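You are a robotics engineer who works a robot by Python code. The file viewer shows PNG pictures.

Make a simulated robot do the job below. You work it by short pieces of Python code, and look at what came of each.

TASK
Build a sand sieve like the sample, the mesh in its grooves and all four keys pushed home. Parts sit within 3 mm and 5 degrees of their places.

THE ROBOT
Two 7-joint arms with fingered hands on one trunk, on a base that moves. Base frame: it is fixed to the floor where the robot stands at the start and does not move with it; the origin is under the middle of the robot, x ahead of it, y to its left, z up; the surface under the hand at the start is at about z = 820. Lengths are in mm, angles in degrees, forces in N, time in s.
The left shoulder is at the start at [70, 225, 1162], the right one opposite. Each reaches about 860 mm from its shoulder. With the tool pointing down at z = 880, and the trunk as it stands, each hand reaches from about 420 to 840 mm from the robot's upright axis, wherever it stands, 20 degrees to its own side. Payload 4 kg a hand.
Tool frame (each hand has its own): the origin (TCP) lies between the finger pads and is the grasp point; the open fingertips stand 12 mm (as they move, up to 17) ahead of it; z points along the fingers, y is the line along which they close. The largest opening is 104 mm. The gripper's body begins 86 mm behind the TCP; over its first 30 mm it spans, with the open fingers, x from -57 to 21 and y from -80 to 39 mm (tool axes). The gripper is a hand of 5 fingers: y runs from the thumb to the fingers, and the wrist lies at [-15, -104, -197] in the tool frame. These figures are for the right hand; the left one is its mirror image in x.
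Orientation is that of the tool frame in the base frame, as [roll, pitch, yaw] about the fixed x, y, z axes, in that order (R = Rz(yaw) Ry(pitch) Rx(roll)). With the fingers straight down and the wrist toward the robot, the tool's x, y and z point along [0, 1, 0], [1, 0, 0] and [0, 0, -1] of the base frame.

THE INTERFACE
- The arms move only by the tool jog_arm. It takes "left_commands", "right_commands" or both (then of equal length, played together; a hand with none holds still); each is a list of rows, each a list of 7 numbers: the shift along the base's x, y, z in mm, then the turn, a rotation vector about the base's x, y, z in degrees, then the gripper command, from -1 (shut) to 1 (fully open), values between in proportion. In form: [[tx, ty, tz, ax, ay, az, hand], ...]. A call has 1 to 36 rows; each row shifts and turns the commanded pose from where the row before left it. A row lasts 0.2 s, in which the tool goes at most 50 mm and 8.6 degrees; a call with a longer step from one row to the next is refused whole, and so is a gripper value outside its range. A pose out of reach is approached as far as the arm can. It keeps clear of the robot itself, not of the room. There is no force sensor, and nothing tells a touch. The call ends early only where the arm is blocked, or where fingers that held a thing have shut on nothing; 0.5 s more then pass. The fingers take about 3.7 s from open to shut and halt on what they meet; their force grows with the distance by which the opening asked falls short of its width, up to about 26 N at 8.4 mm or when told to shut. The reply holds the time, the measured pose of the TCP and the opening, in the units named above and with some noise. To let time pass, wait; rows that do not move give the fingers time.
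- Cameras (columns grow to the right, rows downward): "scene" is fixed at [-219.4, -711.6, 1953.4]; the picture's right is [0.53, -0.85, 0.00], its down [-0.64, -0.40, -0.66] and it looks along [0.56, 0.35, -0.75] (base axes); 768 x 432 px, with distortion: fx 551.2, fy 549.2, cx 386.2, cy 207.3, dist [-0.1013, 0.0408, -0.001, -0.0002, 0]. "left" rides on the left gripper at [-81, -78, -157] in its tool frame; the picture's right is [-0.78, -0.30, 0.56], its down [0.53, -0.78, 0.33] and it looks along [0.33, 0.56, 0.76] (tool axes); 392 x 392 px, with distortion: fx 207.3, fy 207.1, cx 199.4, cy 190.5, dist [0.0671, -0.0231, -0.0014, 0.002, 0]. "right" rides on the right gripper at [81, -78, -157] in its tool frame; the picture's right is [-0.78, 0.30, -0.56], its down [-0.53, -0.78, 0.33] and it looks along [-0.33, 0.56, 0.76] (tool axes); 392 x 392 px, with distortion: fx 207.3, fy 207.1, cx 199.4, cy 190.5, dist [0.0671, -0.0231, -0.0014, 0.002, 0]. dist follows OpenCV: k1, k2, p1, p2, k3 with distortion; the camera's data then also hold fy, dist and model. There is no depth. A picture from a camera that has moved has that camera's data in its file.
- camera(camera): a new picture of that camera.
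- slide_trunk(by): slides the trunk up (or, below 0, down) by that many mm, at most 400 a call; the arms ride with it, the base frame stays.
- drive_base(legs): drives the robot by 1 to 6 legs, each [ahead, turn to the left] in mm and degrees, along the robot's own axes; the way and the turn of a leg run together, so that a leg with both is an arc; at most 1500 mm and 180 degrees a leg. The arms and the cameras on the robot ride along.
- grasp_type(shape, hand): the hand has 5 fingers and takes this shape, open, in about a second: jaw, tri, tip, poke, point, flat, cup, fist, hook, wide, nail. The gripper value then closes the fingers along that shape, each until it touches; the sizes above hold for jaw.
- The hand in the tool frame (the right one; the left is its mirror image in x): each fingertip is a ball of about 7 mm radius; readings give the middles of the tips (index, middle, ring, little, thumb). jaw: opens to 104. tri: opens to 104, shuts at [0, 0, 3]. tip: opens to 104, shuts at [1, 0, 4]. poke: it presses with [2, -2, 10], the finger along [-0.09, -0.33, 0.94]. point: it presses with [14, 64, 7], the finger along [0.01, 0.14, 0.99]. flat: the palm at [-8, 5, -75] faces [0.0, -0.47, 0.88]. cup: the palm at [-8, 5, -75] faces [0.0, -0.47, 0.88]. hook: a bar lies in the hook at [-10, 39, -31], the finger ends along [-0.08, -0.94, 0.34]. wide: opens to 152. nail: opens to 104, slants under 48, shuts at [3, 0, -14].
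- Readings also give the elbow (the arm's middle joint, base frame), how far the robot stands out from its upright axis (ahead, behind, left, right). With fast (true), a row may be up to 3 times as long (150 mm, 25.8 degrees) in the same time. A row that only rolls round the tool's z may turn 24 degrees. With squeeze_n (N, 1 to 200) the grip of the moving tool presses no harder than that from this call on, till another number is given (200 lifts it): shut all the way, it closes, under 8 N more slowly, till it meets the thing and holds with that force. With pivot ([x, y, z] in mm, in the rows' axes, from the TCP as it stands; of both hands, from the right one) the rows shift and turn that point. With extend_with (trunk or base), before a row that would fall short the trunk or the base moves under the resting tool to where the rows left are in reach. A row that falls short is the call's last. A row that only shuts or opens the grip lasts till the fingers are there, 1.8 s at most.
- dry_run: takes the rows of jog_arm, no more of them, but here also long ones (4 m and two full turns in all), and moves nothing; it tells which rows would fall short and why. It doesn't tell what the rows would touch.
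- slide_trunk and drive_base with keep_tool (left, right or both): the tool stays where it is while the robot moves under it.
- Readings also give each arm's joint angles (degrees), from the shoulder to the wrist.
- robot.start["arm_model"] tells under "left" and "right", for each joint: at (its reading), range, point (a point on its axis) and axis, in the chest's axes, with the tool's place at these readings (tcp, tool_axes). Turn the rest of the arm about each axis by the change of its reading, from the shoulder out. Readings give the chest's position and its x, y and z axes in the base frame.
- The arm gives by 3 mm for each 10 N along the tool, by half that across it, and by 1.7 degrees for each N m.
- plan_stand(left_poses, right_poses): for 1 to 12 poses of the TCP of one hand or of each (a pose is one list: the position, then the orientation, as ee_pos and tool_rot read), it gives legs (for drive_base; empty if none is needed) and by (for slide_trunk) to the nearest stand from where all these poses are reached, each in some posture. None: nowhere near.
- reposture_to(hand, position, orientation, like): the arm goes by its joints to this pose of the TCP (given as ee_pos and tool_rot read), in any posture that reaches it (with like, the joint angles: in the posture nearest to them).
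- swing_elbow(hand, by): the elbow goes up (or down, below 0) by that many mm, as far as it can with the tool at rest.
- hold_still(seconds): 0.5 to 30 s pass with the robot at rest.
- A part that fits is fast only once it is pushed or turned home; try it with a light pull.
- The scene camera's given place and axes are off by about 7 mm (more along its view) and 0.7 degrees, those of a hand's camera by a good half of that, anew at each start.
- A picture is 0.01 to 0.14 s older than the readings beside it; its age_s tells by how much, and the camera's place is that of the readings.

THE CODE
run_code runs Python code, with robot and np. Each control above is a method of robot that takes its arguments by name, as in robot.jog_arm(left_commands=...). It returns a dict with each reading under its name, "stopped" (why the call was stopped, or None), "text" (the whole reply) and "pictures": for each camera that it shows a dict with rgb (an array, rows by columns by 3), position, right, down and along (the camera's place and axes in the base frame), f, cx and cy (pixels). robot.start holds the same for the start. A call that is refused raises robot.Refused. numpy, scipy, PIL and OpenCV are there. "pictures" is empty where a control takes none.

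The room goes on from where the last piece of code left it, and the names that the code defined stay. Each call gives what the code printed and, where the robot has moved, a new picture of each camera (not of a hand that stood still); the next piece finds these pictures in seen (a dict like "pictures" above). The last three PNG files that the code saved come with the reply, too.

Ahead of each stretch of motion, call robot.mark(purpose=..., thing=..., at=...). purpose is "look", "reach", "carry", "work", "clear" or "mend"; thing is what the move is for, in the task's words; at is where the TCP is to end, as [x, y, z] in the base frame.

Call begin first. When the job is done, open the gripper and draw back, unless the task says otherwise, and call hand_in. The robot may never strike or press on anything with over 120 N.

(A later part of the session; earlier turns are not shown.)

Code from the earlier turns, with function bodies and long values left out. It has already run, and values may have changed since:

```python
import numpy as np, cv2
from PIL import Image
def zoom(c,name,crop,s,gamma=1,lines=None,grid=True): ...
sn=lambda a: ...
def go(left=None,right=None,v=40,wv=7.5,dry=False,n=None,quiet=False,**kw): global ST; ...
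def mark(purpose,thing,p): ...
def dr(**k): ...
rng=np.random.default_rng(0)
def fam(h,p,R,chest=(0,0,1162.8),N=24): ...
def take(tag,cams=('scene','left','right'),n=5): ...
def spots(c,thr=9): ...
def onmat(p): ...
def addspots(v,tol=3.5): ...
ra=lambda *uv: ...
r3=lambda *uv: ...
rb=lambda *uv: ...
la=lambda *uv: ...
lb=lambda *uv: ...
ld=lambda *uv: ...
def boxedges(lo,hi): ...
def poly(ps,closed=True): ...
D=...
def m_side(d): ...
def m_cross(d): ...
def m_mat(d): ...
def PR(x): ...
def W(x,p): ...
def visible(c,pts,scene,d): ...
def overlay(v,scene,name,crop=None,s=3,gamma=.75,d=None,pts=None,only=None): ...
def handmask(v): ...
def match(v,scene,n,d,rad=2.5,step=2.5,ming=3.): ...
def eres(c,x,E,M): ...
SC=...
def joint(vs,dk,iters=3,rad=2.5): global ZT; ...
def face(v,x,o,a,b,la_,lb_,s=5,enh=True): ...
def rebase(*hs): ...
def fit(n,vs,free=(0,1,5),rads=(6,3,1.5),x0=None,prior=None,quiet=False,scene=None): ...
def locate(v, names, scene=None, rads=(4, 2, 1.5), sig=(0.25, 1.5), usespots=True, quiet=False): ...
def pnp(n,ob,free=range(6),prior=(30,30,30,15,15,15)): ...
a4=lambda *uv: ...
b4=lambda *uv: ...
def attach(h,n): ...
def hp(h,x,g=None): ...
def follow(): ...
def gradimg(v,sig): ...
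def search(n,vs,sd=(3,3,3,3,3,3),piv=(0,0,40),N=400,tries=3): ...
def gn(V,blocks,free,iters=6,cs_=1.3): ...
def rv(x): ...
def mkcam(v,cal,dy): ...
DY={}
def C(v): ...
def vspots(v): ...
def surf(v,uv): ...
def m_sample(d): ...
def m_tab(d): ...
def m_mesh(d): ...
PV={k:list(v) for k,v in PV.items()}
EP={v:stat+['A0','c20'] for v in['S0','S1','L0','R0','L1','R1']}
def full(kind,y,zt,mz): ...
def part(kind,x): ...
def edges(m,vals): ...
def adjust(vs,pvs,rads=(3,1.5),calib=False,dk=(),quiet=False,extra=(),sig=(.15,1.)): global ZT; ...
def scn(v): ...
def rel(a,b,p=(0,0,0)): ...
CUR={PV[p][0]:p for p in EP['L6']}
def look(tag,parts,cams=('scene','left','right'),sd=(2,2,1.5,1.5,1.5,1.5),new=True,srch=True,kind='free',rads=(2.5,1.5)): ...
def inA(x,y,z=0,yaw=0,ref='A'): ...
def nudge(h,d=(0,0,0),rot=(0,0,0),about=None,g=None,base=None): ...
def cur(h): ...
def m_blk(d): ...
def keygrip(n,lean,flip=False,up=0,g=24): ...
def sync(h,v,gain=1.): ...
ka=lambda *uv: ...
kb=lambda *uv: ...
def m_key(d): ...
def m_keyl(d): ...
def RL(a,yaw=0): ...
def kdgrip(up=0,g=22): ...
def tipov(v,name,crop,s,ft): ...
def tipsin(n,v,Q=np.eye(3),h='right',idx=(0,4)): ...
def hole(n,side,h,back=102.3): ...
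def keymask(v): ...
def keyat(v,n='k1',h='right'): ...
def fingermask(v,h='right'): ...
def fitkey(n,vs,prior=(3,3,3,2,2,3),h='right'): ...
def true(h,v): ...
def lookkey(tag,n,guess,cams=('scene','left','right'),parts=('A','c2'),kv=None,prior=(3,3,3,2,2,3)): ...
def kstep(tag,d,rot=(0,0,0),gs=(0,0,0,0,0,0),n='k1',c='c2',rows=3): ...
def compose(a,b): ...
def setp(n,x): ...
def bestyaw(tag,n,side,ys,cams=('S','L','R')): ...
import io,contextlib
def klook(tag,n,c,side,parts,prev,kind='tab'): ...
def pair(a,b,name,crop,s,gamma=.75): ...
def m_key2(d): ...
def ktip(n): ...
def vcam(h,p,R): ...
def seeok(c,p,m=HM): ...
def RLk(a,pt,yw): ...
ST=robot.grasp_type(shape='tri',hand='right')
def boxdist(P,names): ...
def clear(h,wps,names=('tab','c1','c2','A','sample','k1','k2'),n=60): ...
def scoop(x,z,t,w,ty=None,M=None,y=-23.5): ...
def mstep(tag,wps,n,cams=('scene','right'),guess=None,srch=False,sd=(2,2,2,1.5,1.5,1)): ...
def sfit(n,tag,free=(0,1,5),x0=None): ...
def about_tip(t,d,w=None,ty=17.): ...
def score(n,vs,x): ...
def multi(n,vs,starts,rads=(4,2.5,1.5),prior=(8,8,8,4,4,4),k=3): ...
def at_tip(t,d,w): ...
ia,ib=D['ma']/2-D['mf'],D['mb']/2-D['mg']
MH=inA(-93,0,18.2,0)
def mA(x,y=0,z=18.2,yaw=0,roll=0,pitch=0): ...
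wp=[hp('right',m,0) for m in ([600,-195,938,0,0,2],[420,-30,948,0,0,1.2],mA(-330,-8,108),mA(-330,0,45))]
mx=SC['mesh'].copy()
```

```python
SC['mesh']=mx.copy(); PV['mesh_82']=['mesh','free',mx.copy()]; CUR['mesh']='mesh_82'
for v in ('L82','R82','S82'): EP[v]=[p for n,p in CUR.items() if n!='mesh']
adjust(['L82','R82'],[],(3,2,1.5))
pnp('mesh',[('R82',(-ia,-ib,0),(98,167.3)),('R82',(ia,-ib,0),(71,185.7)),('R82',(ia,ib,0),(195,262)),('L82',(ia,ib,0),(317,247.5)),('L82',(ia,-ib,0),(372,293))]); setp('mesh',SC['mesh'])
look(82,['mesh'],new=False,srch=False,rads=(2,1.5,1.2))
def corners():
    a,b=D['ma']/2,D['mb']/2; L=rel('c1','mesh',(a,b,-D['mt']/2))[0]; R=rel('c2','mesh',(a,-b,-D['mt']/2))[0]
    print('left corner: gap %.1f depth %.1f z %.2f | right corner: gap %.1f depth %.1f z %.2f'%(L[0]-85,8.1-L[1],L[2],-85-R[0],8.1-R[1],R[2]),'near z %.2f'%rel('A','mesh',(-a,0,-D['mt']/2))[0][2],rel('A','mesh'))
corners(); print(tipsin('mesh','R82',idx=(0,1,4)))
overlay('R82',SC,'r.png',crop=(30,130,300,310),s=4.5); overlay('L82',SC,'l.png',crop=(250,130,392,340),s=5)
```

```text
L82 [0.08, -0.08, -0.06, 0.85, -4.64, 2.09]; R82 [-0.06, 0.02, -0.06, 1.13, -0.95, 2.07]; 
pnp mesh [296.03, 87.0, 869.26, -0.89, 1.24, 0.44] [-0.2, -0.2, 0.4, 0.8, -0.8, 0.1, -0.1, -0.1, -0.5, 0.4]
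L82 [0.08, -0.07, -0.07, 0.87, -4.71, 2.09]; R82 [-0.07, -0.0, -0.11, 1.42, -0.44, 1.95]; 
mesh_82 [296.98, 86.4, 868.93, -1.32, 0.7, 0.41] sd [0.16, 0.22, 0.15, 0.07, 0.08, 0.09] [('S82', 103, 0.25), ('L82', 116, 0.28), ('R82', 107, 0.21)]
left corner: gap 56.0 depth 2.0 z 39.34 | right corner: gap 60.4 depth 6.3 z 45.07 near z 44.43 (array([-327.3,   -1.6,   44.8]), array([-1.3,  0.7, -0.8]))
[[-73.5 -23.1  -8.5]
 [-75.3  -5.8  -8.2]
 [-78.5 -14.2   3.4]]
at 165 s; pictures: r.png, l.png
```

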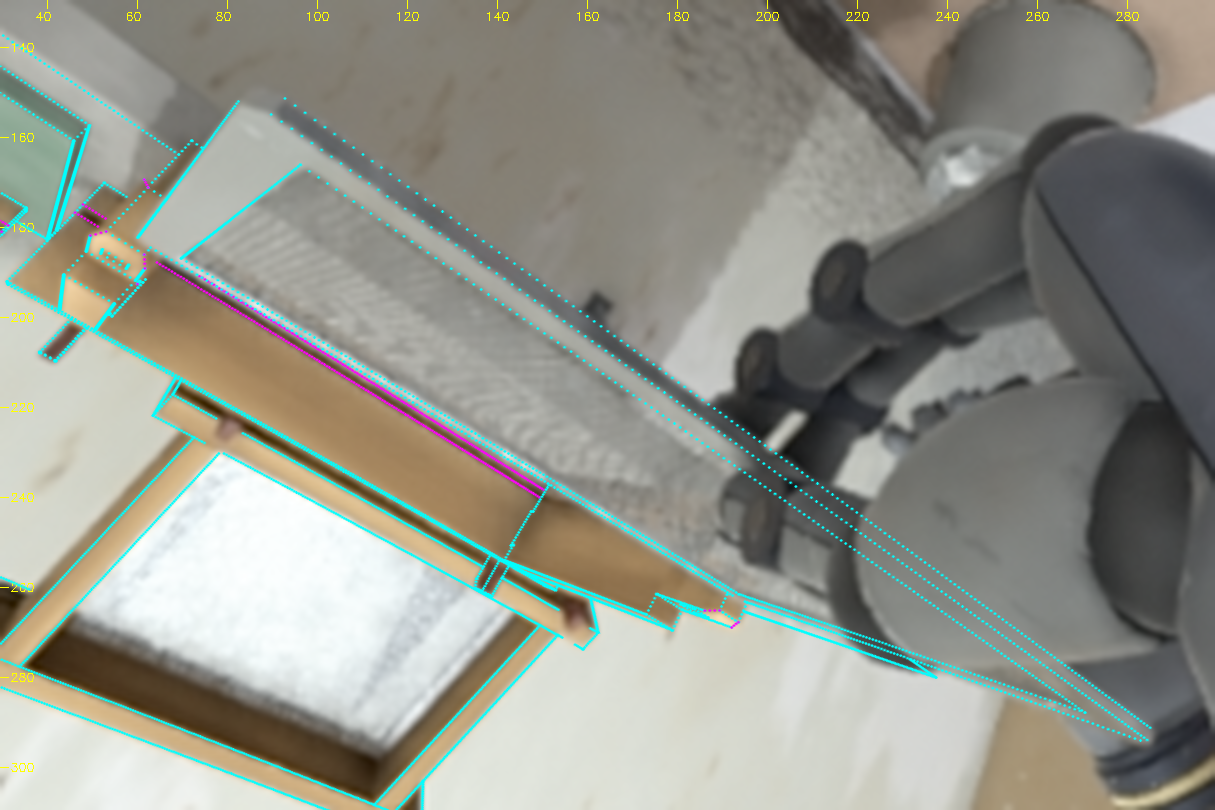

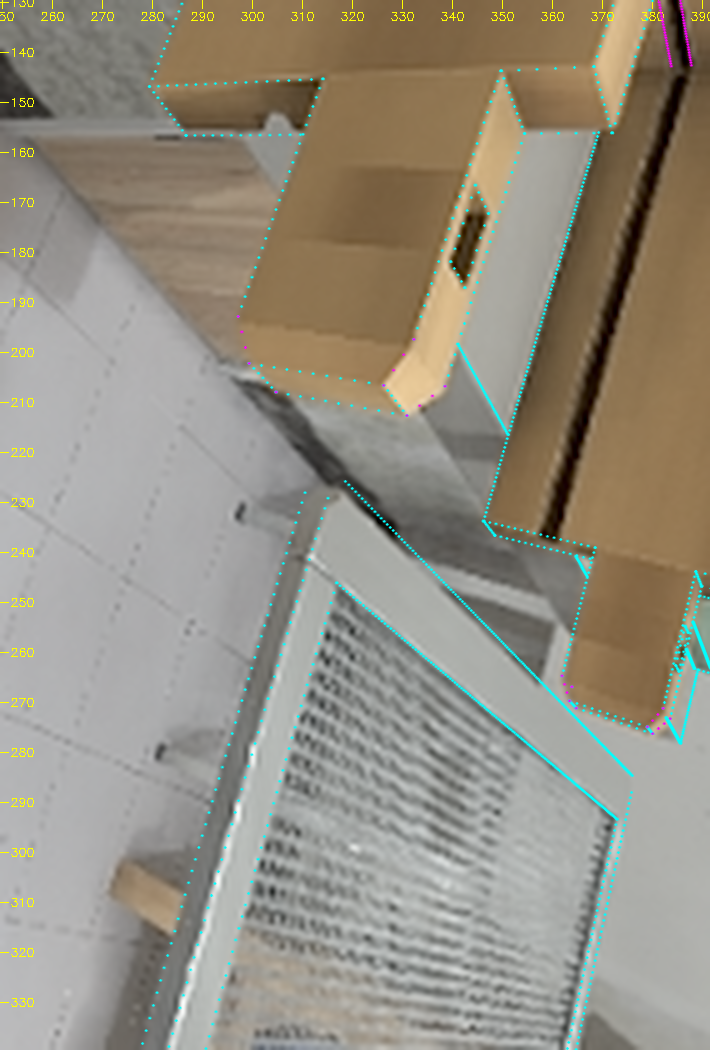

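```python
D.update(ma=180.3,mf=12.1,mg=12.,mt=3.3)
adjust(['S82','L82','R82','S79','R79','S74','R74'],['mesh_82','mesh_79','mesh_74'],(2,1.5,1.2),dk=('ma','mb','mf','mg','mt')); print({k:round(D[k],2) for k in ('ma','mb','mf','mg','mt')}); SC.update(scn('S82')); corners()
def prof(v,n,y,x0,x1,z0=5,z1=28):
    im=face(v,SC[n],(x0,y,z0),(1,0,0),(0,0,1),x1-x0,z1-z0,10,False).astype(float).mean((1,2))[::-1]; z=z0+.1+np.arange(len(im))*.1
    lo=im.min(); k=im.argmin(); a=(np.median(im[:50])+lo)/2; b=(np.median(im[-40:])+lo)/2
    return round(z[:k][im[:k]>a][-1],2),round(z[k:][im[k:]>b][0],2),round(lo),round(np.median(im[:50])),round(np.median(im[-40:]))
for xr in ((-80,-50),(-40,0),(20,70)): print(prof('L82','c2',8.1,*xr),prof('L74','c2',8.1,*xr))
im=face('L82',SC['c1'],(85,-10,-3),(0,1,0),(0,0,1),24,36,22,False); im=((im/255.)**.6*255).astype(np.uint8).copy()
for z in range(0,33,2): cv2.line(im,(0,(33-z)*22),(527 if z in(0,14,20) else 12,(33-z)*22),(0,255,255),1); cv2.putText(im,str(z),(14,(33-z)*22+4),0,.4,(255,0,0),1)
for y in (-8.1,2,8.1): im[::6,int((y+10)*22)]=(0,255,255)
Image.fromarray(im).save('g.png')
```

```text
{'ma': 181.9, 'mb': 251.0, 'mf': 13.0, 'mg': 11.8, 'mt': 3.1}
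L82 [0.08, -0.07, -0.07, 0.89, -4.71, 2.09]; R82 [-0.06, 0.01, -0.06, 1.27, -0.88, 2.01]; R79 [-0.34, 0.0, -0.01, 0.8, -1.23, 0.34]; R74 [-0.07, 0.05, 0.15, 2.24, 0.58, -0.16]; 
mesh_82 [296.61, 86.47, 869.13, -1.28, 0.72, 0.39] sd [0.2, 0.22, 0.16, 0.06, 0.08, 0.08] [('S82', 105, 0.18), ('L82', 115, 0.21), ('R82', 112, 0.23)]
mesh_79 [674.78, -212.69, 855.08, 0.13, 2.95, 2.43] sd [0.21, 0.14, 0.2, 0.08, 0.09, 0.06] [('S79', 133, 0.18), ('R79', 268, 0.12)]
mesh_74 [648.23, -217.54, 853.17, 0.0, 0.05, -0.31] sd [0.22, 0.14, 0.2, 0.07, 0.09, 0.07] [('S74', 149, 0.12), ('R74', 249, 0.12)]
{'ma': 181.92, 'mb': 251.01, 'mf': 13.01, 'mg': 11.8, 'mt': 3.09}
left corner: gap 56.2 depth 2.7 z 39.52 | right corner: gap 60.7 depth 6.9 z 45.14 near z 44.63 (array([-327.7,   -1.5,   45. ]), array([-1.3,  0.7, -0.8]))
(np.float64(14.9), np.float64(18.9), 3, 77, 97) (np.float64(14.9), np.float64(18.8), 4, 79, 98)
(np.float64(14.9), np.float64(18.8), 3, 65, 86) (np.float64(15.1), np.float64(18.8), 4, 66, 88)
(np.float64(14.9), np.float64(18.8), 3, 65, 73) (np.float64(14.9), np.float64(18.8), 3, 66, 74)
at 165 s; pictures: g.png
```

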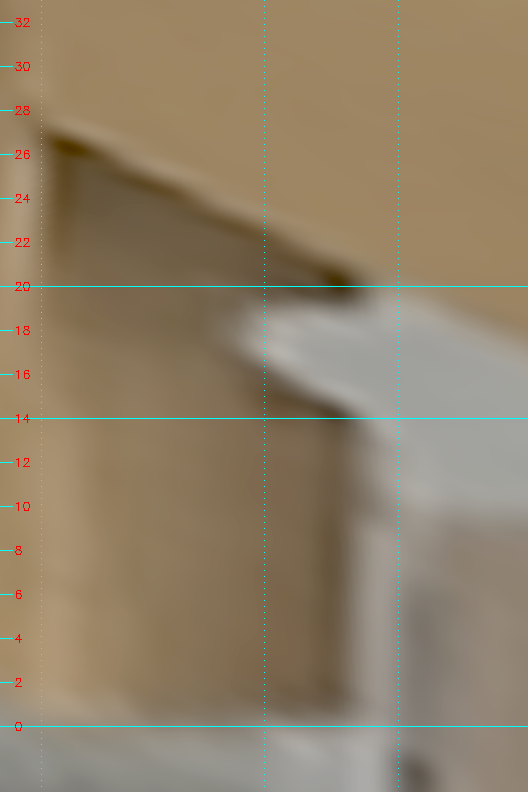

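```python
attach('right','mesh')
def mlook(tag,prev,frame=False,pitches=(0,)):
    take(tag); follow(); mx=SC['mesh'].copy()
    for k in 'LR': DY[k+str(tag)]=DY[k+str(prev)].copy()
    vs=['S%d'%tag,'L%d'%tag,'R%d'%tag]; PV['mesh_%d'%tag]=['mesh','free',mx.copy()]; CUR['mesh']='mesh_%d'%tag
    for v in vs: EP[v]=list(CUR.values())
    with contextlib.redirect_stdout(io.StringIO()):
        for v in vs: EP[v]=[p for n,p in CUR.items() if n!='mesh']
        adjust(vs[1:],[],(2,1.5))
        st=[]
        for p in pitches: x=mx.copy(); x[4]+=p; x[2]-=75*sn(p); st.append(x)
        multi('mesh',vs,st,rads=(3,2,1.5))
    look(tag,['mesh']+(['A','c1','c2'] if frame else []),new=False,srch=False,rads=(1.5,1.2),kind={'A':'tab','c1':'tab','c2':'tab'})
    corners(); print(tipsin('mesh','R%d'%tag,idx=(0,1,4)).round(1).tolist(),np.array(ST['right_fingertips'])[[0,1,4]].tolist(),true('right','R%d'%tag)[0].round(2),cur('right')[0].round(2))
def mpics(tag):
    overlay('R%d'%tag,SC,'r.png',crop=(30,140,220,300),s=6,only=['mesh','c1','c2','A']); overlay('L%d'%tag,SC,'l.png',crop=(270,125,392,265),s=7,only=['mesh'])
go(right=[hp('right',mA(-327,-.7,18.6),0),hp('right',mA(-275,-.7,18.35),0)],v=11,quiet=True)
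mlook(83,82,pitches=(-1,0,1,2)); mpics(83)
```

```text
L83 [0.08, -0.1, 0.02, 0.57, -5.3, 2.07]; R83 [-0.08, -0.04, -0.13, 1.07, 0.07, 2.45]; 
mesh_83 [349.35, 86.93, 843.62, 0.85, -0.82, -0.76] sd [0.17, 0.19, 0.11, 0.05, 0.07, 0.08] [('S83', 123, 0.27), ('L83', 146, 0.29), ('R83', 85, 0.23)]
left corner: gap 1.0 depth 0.2 z 21.12 | right corner: gap 10.5 depth 9.4 z 17.41 near z 16.66 (array([-275. ,   -2.2,   19.5]), array([ 0.8, -0.8, -2. ]))
[[-73.1, -22.1, -8.1], [-77.2, -5.0, -8.2], [-78.6, -14.8, 4.6]] [[9.0, 6.9, 4.2], [-8.6, 6.2, 3.6], [1.2, -6.6, 2.7]] [269.   73.9 839.8] [271.1  71.2 835.7]
at 167 s; pictures: scene, right, r.png, l.png
```

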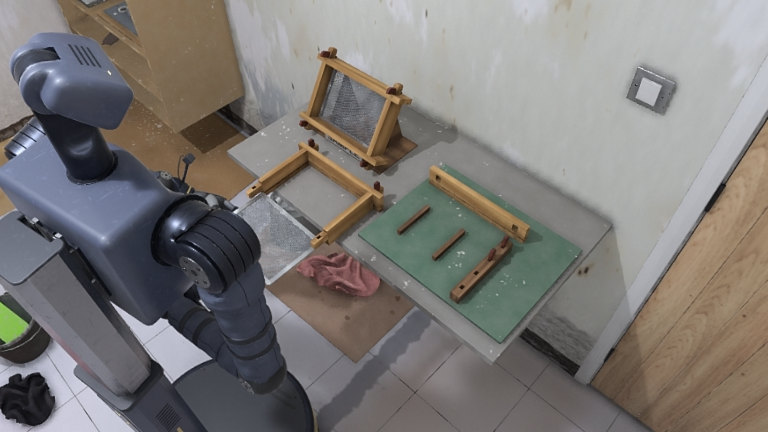

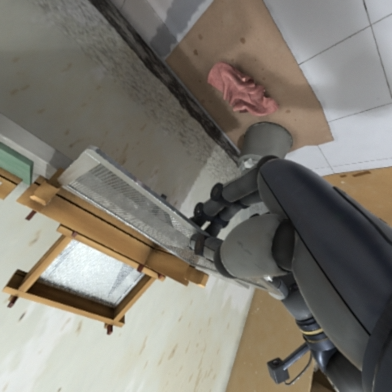

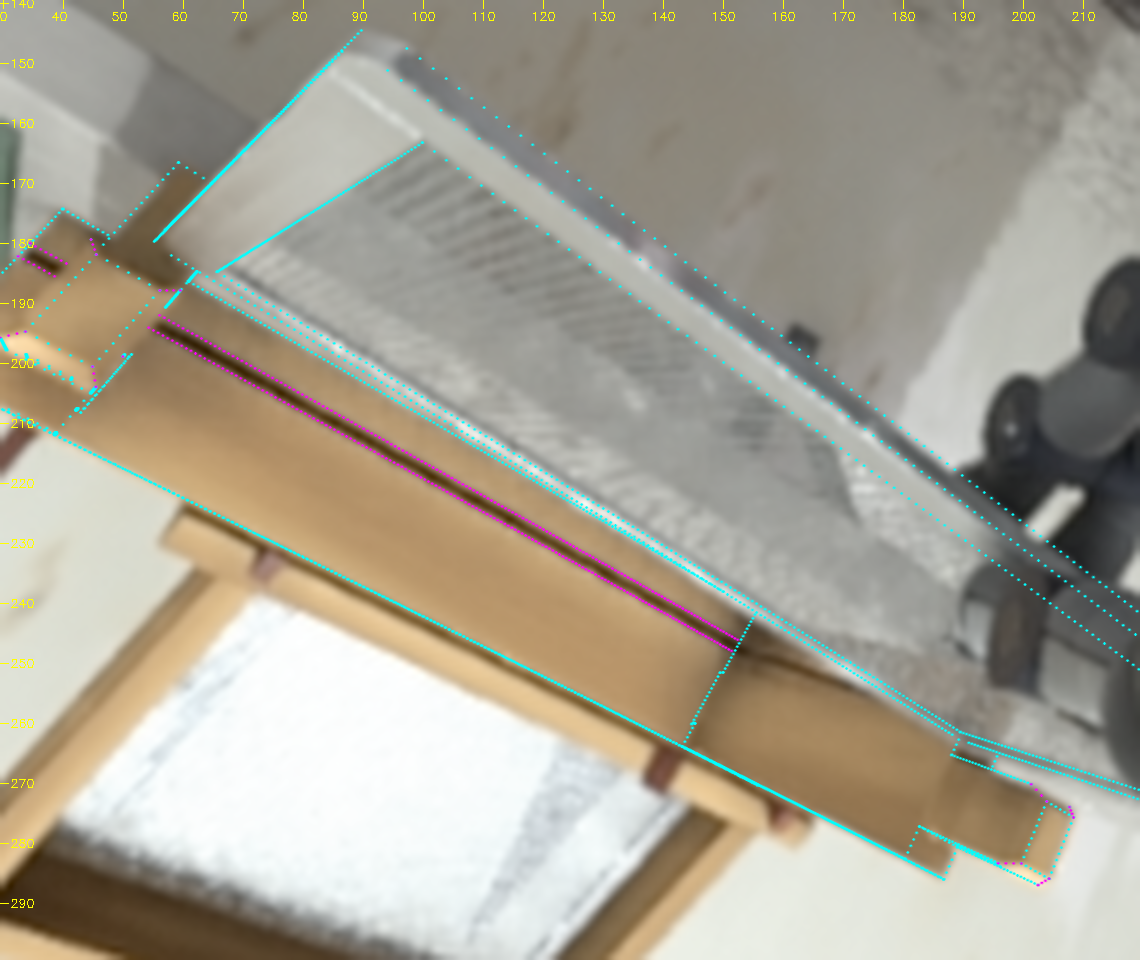

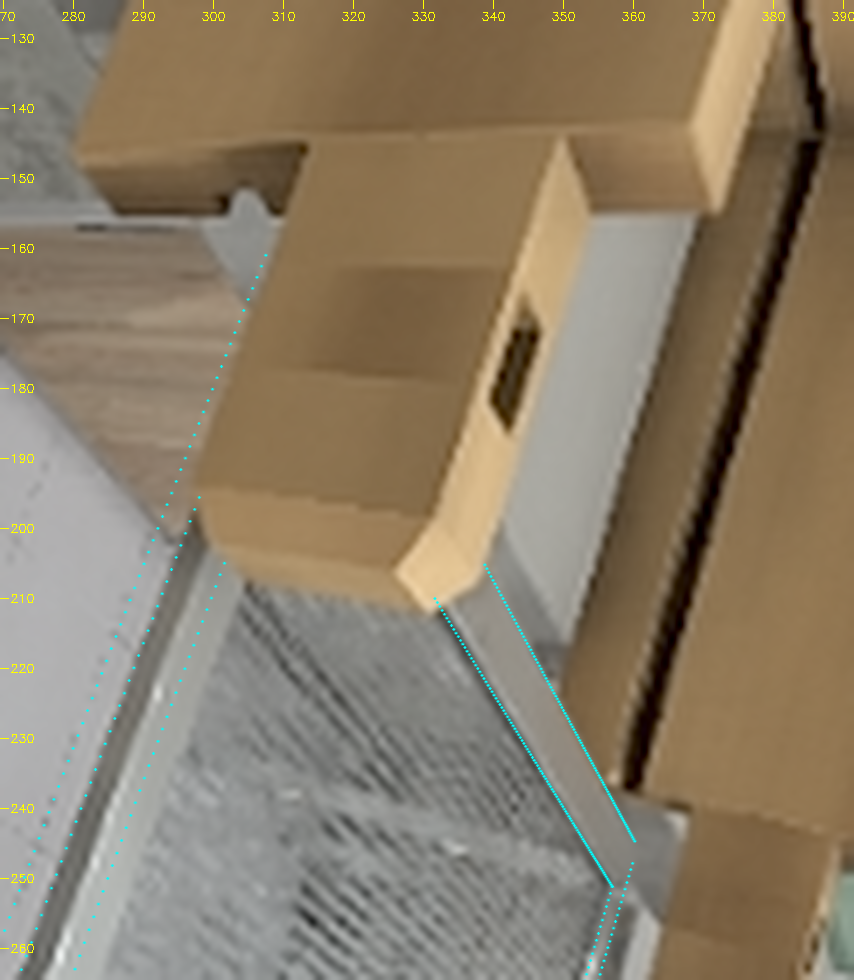

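```python
def mrefit(tag,N=24,sd=(1.5,1.5,1.2,.8,.8,1.2),frame=False):
    vs=['S%d'%tag,'L%d'%tag,'R%d'%tag]; x0=SC['mesh'].copy(); g=np.array([-76,-14,-1.5]); st=[x0]
    for i in range(N):
        y=rng.normal(0,sd); x=x0+np.r_[0,0,0,y[3:]]; x[:3]=x0[:3]+PR(x0)@g+y[:3]-PR(x)@g; st.append(x)
    multi('mesh',vs,st,rads=(2.5,1.5,1.2))
    look(tag,['mesh']+(['A','c1','c2'] if frame else []),new=False,srch=False,rads=(1.5,1.2),kind={'A':'tab','c1':'tab','c2':'tab'}); corners()
mrefit(83); mpics(83)
```

```text
283.1 [348.54, 86.74, 844.78, 1.57, -0.88, -0.53]
283.1 [348.54, 86.73, 844.78, 1.57, -0.88, -0.53]
283.1 [348.54, 86.74, 844.78, 1.57, -0.88, -0.52]
L83 [0.06, -0.08, -0.01, 0.47, -5.01, 2.18]; R83 [-0.02, -0.03, -0.05, 1.45, -0.41, 2.5]; 
mesh_83 [348.39, 86.46, 844.81, 1.48, -0.87, -0.51] sd [0.17, 0.17, 0.1, 0.04, 0.06, 0.07] [('S83', 124, 0.22), ('L83', 186, 0.19), ('R83', 93, 0.19)]
left corner: gap 2.5 depth 0.1 z 23.78 | right corner: gap 10.9 depth 9.4 z 17.28 near z 17.78 (array([-275.9,   -2.6,   20.7]), array([ 1.5, -0.9, -1.7]))
at 167 s; pictures: r.png, l.png
```

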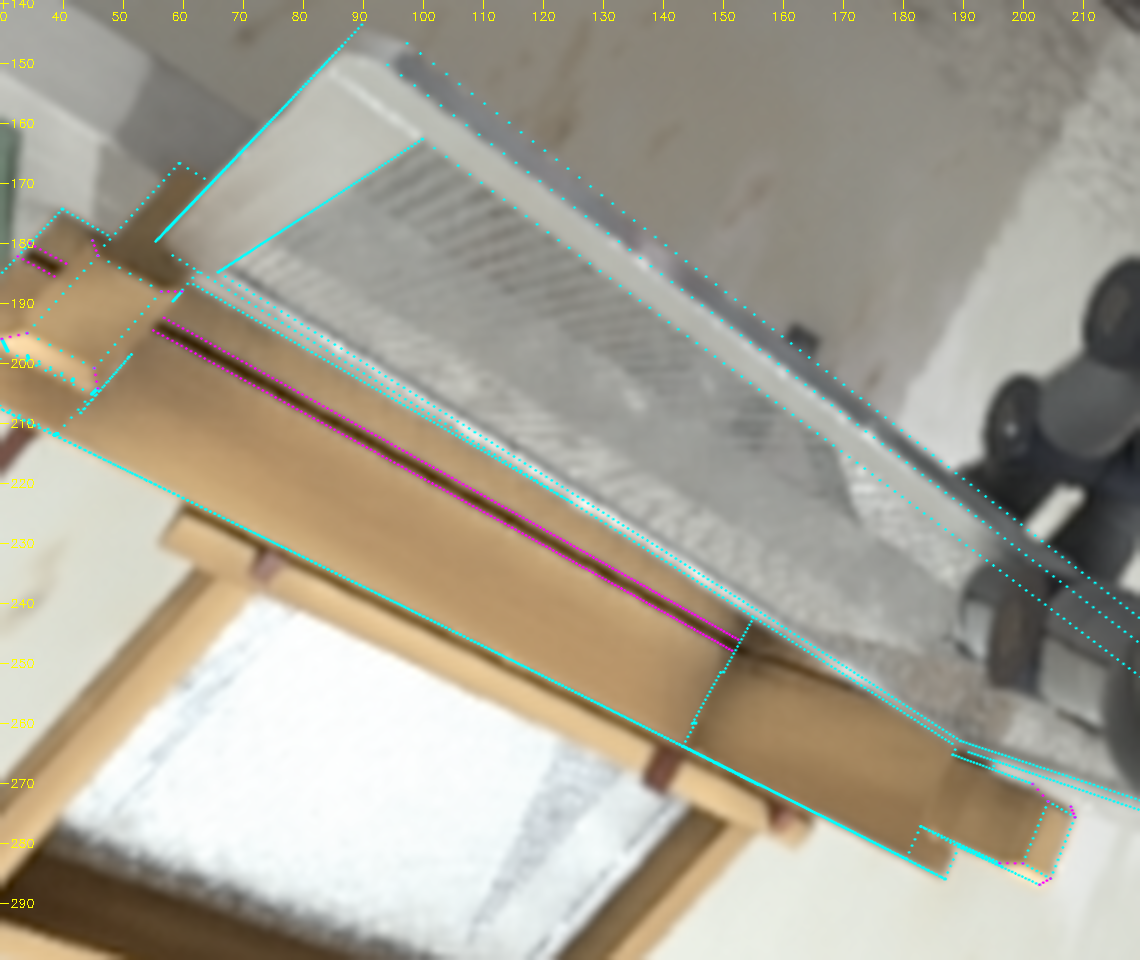

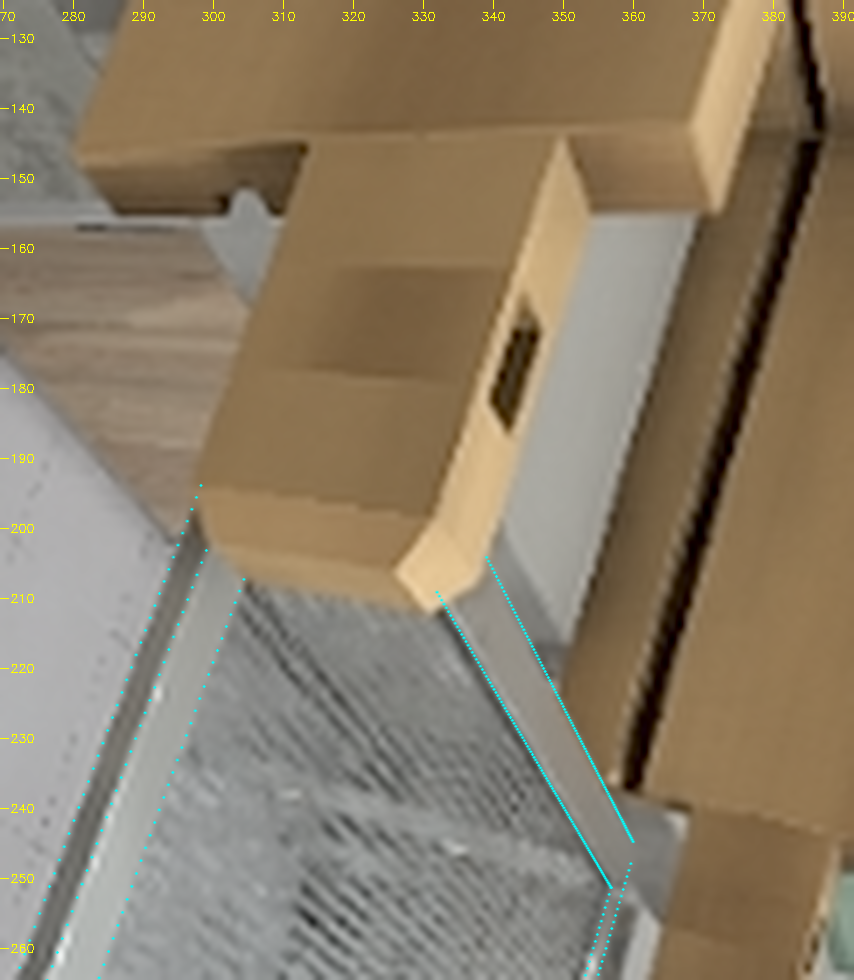

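```python
go(right=[hp('right',mA(-273.8,-.7,18.35),0)],n=3,quiet=True)
mlook(84,83,pitches=(-1,0,1)); mrefit(84,N=12); mpics(84)
```

```text
L84 [0.04, -0.06, -0.02, 0.42, -5.1, 2.19]; R84 [0.15, -0.32, -0.46, 2.34, -1.2, 2.34]; 
mesh_84 [350.8, 87.55, 842.06, 0.33, -0.18, 0.68] sd [0.17, 0.16, 0.1, 0.04, 0.06, 0.07] [('S84', 123, 0.19), ('L84', 210, 0.21), ('R84', 97, 0.15)]
left corner: gap 2.6 depth 3.1 z 17.41 | right corner: gap 5.9 depth 6.7 z 15.98 near z 16.12 (array([-273.5,   -1.6,   18. ]), array([ 0.3, -0.2, -0.6]))
[[-72.5, -22.0, -8.8], [-76.7, -4.8, -9.1], [-78.0, -14.5, 3.8]] [[9.0, 6.9, 4.2], [-8.6, 6.2, 3.6], [1.2, -6.6, 2.7]] [271.4  72.7 838.5] [273.5  70.7 834.9]
299.3 [350.79, 87.55, 842.06, 0.33, -0.18, 0.69]
299.1 [350.8, 87.56, 842.06, 0.33, -0.18, 0.7]
299.0 [350.81, 87.56, 842.06, 0.33, -0.18, 0.7]
L84 [0.04, -0.05, -0.03, 0.4, -5.06, 2.21]; R84 [0.15, -0.33, -0.46, 2.34, -1.21, 2.32]; 
mesh_84 [350.8, 87.54, 842.05, 0.33, -0.18, 0.68] sd [0.17, 0.16, 0.1, 0.04, 0.06, 0.07] [('S84', 123, 0.19), ('L84', 215, 0.23), ('R84', 97, 0.16)]
left corner: gap 2.6 depth 3.1 z 17.41 | right corner: gap 5.9 depth 6.7 z 15.96 near z 16.10 (array([-273.5,   -1.6,   17.9]), array([ 0.3, -0.2, -0.6]))
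at 168 s; pictures: scene, right, r.png, l.png
```

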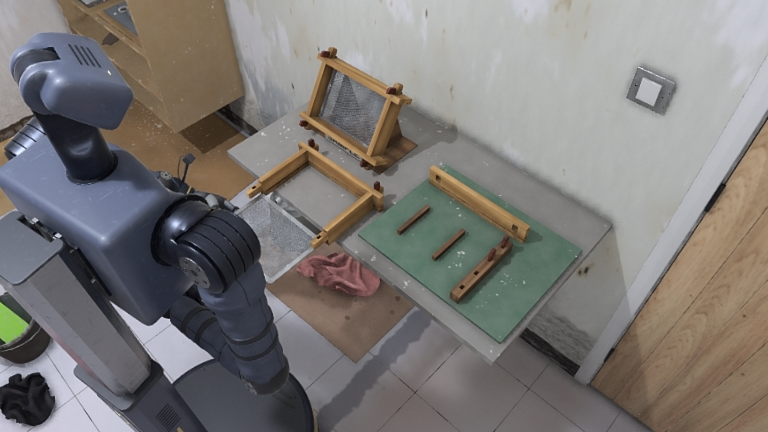

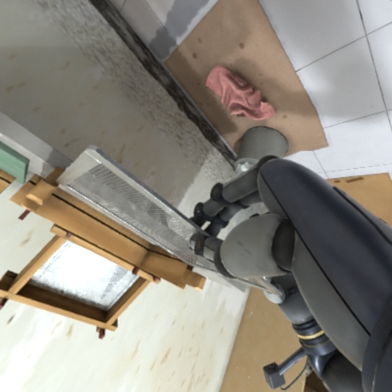

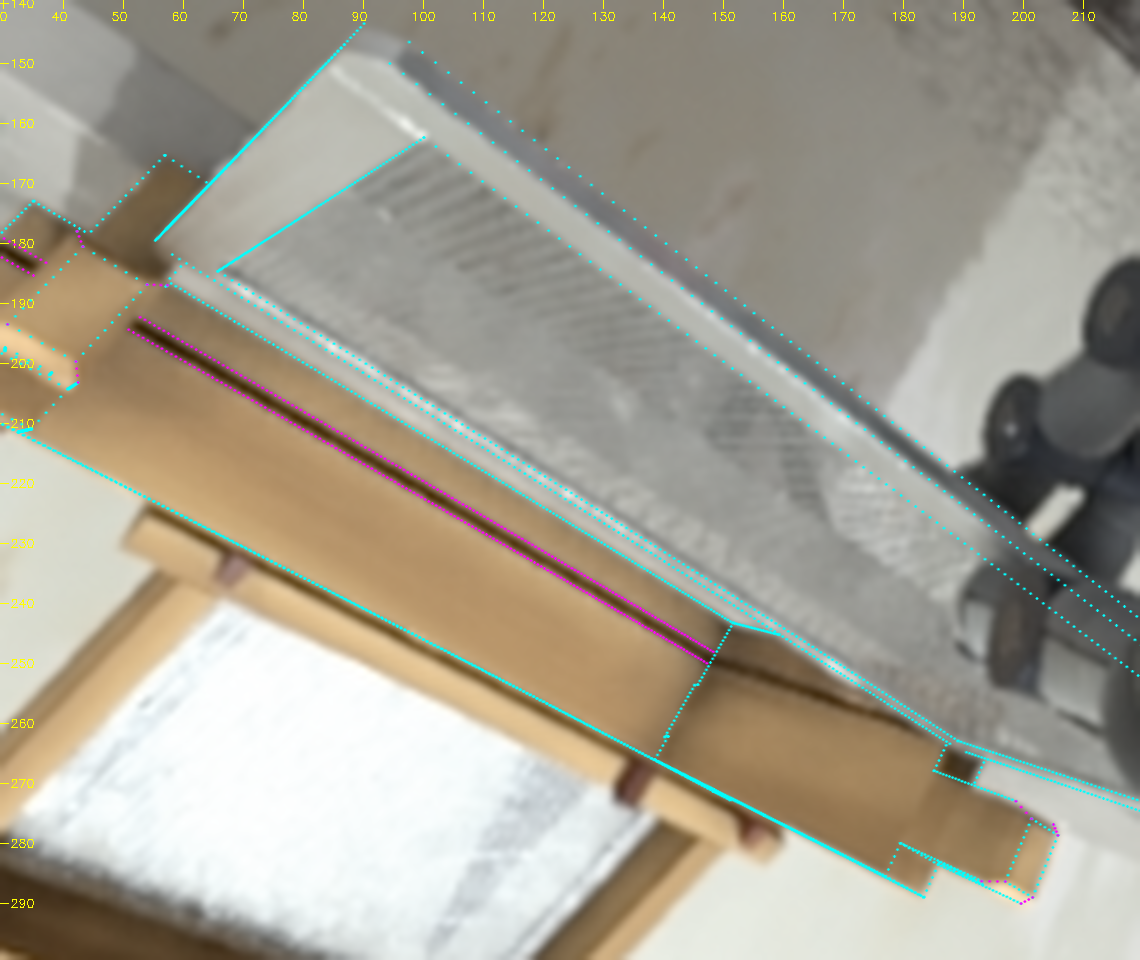

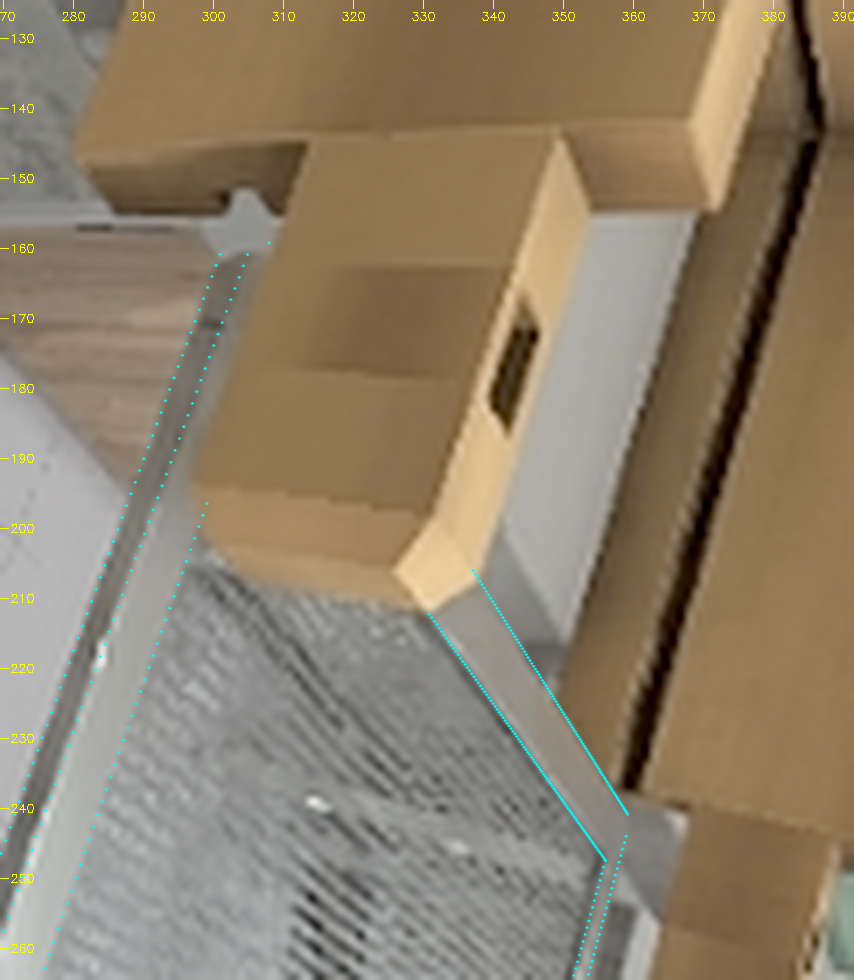

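```python
mark('work','slide the mesh into its grooves',hp('right',mA(-93))[0])
go(right=[hp('right',mA(-270.3,-.7,18.35),0)],n=3,quiet=True)
mlook(85,84,pitches=(-.5,0,.5)); mrefit(85,N=10); mpics(85)
```

```text
L85 [0.05, -0.09, -0.02, 0.28, -4.89, 2.18]; R85 [-0.07, -0.03, 0.01, 0.87, -0.79, 3.26]; 
mesh_85 [353.4, 88.43, 841.16, -0.87, -0.27, 1.39] sd [0.17, 0.16, 0.1, 0.04, 0.06, 0.07] [('S85', 117, 0.14), ('L85', 256, 0.22), ('R85', 98, 0.24)]
left corner: gap 1.5 depth 5.0 z 14.02 | right corner: gap 1.7 depth 4.7 z 17.82 near z 15.08 (array([-270.9,   -0.7,   17. ]), array([-0.9, -0.3,  0.2]))
[[-72.1, -22.2, -8.1], [-75.7, -4.9, -9.3], [-76.9, -13.5, 3.7]] [[9.1, 5.7, 3.9], [-8.6, 6.2, 3.6], [0.1, -6.8, 3.1]] [275.1  72.5 837.4] [276.9  70.8 835.6]
339.5 [353.41, 88.38, 841.14, -0.88, -0.26, 1.37]
339.5 [353.36, 88.43, 841.17, -0.87, -0.27, 1.38]
339.4 [353.35, 88.42, 841.17, -0.88, -0.27, 1.37]
L85 [0.05, -0.09, -0.02, 0.28, -4.89, 2.18]; R85 [-0.07, -0.03, 0.01, 0.87, -0.8, 3.26]; 
mesh_85 [353.39, 88.43, 841.16, -0.87, -0.27, 1.39] sd [0.17, 0.16, 0.1, 0.04, 0.06, 0.07] [('S85', 117, 0.14), ('L85', 256, 0.22), ('R85', 98, 0.23)]
left corner: gap 1.5 depth 5.0 z 14.02 | right corner: gap 1.7 depth 4.7 z 17.82 near z 15.08 (array([-270.9,   -0.7,   17. ]), array([-0.9, -0.3,  0.2]))
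at 168 s; pictures: scene, r.png, l.png
```

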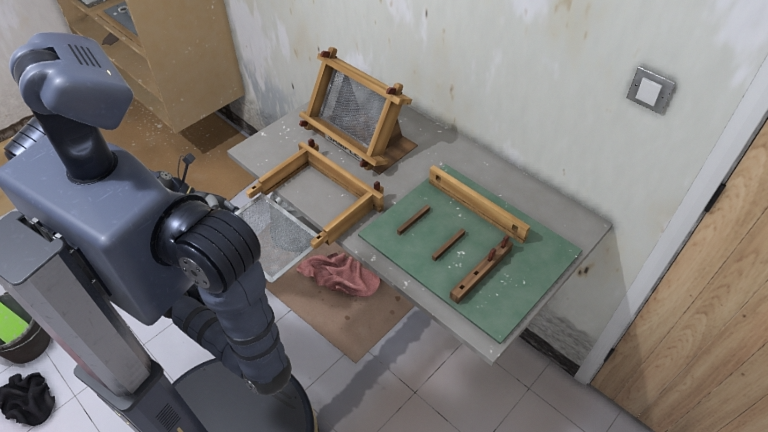

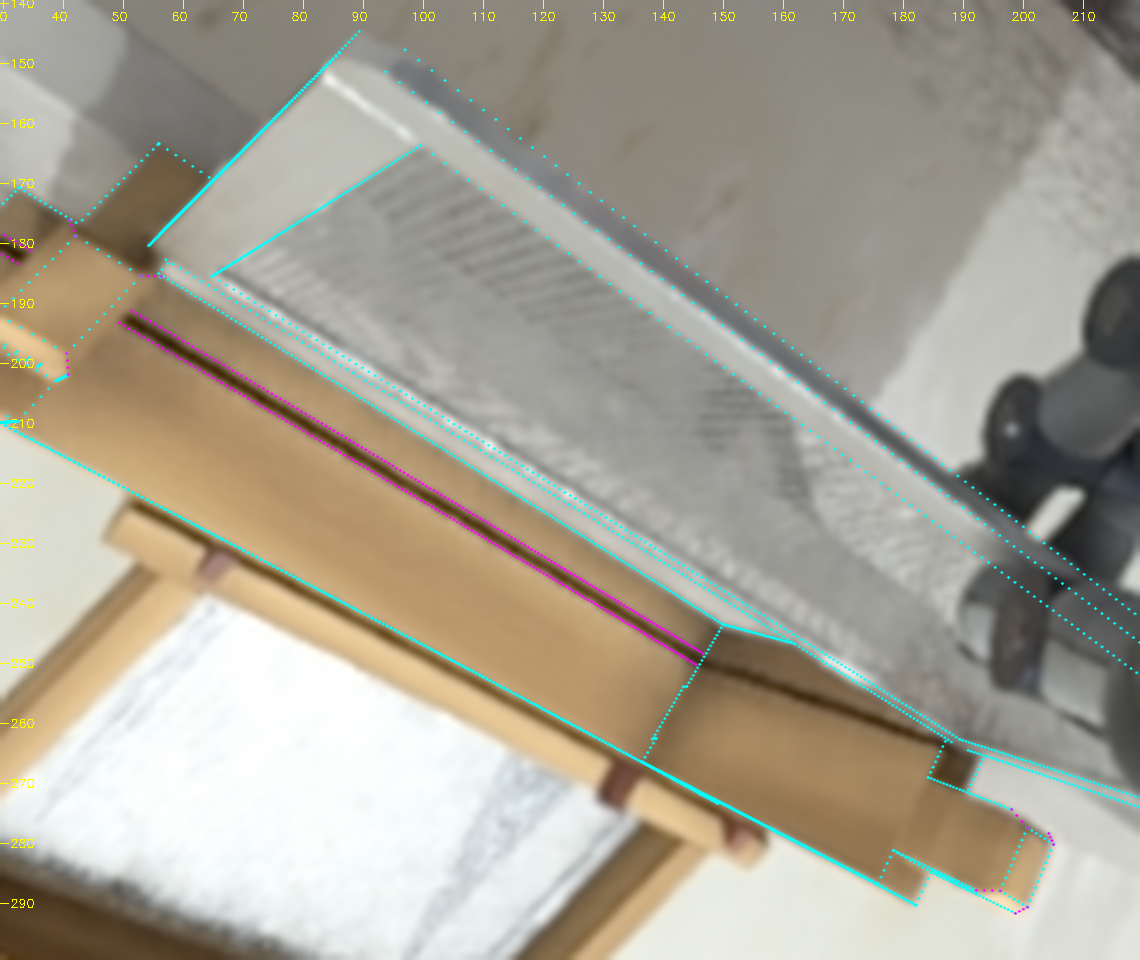

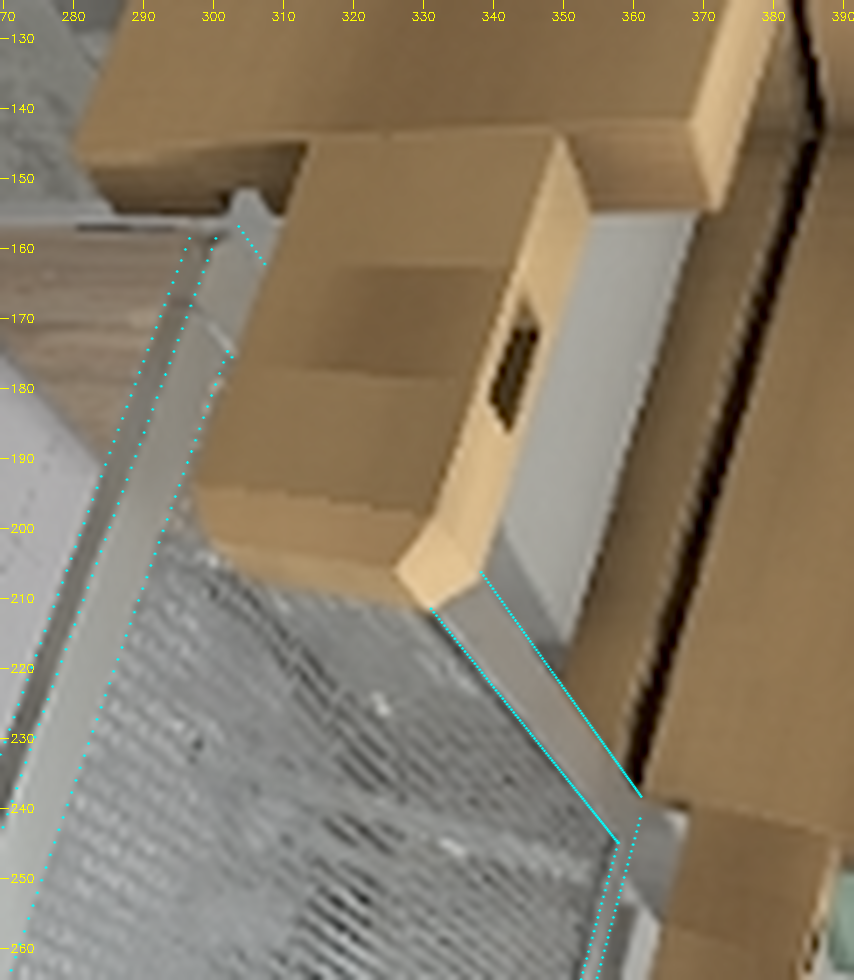

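```python
go(right=[hp('right',mA(-270.2,-.7,18.0,yaw=.2,roll=-.1,pitch=-.2),0)],n=1,quiet=True)
mlook(86,85,pitches=(-.5,0,.5)); mrefit(86,N=10); mpics(86)
```

```text
L86 [0.06, -0.1, -0.02, 0.36, -4.84, 2.21]; R86 [-0.22, 0.15, -0.0, 1.37, -1.13, 3.81]; 
mesh_86 [354.59, 87.45, 841.84, -0.53, 0.36, 1.29] sd [0.17, 0.16, 0.1, 0.04, 0.06, 0.07] [('S86', 113, 0.16), ('L86', 217, 0.24), ('R86', 95, 0.25)]
left corner: gap 0.1 depth 3.9 z 14.46 | right corner: gap 0.8 depth 5.9 z 16.78 near z 16.75 (array([-269.7,   -1.7,   17.7]), array([-0.5,  0.4,  0.1]))
[[-72.3, -22.4, -8.0], [-76.0, -5.1, -9.3], [-77.2, -13.7, 3.7]] [[9.1, 5.7, 3.9], [-8.6, 6.2, 3.6], [0.1, -6.8, 3.1]] [276.   71.4 839. ] [277.5  70.9 836.5]
299.9 [354.6, 87.44, 841.83, -0.53, 0.37, 1.28]
298.8 [354.62, 87.45, 841.82, -0.52, 0.37, 1.3]
297.4 [354.68, 87.48, 841.8, -0.5, 0.36, 1.34]
L86 [0.06, -0.1, -0.02, 0.36, -4.84, 2.21]; R86 [-0.22, 0.15, -0.0, 1.38, -1.13, 3.81]; 
mesh_86 [354.58, 87.45, 841.85, -0.53, 0.35, 1.29] sd [0.17, 0.16, 0.1, 0.04, 0.06, 0.07] [('S86', 113, 0.15), ('L86', 217, 0.24), ('R86', 96, 0.25)]
left corner: gap 0.2 depth 3.9 z 14.46 | right corner: gap 0.8 depth 5.9 z 16.80 near z 16.75 (array([-269.7,   -1.7,   17.7]), array([-0.5,  0.4,  0.1]))
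at 169 s; pictures: scene, right, r.png, l.png
```

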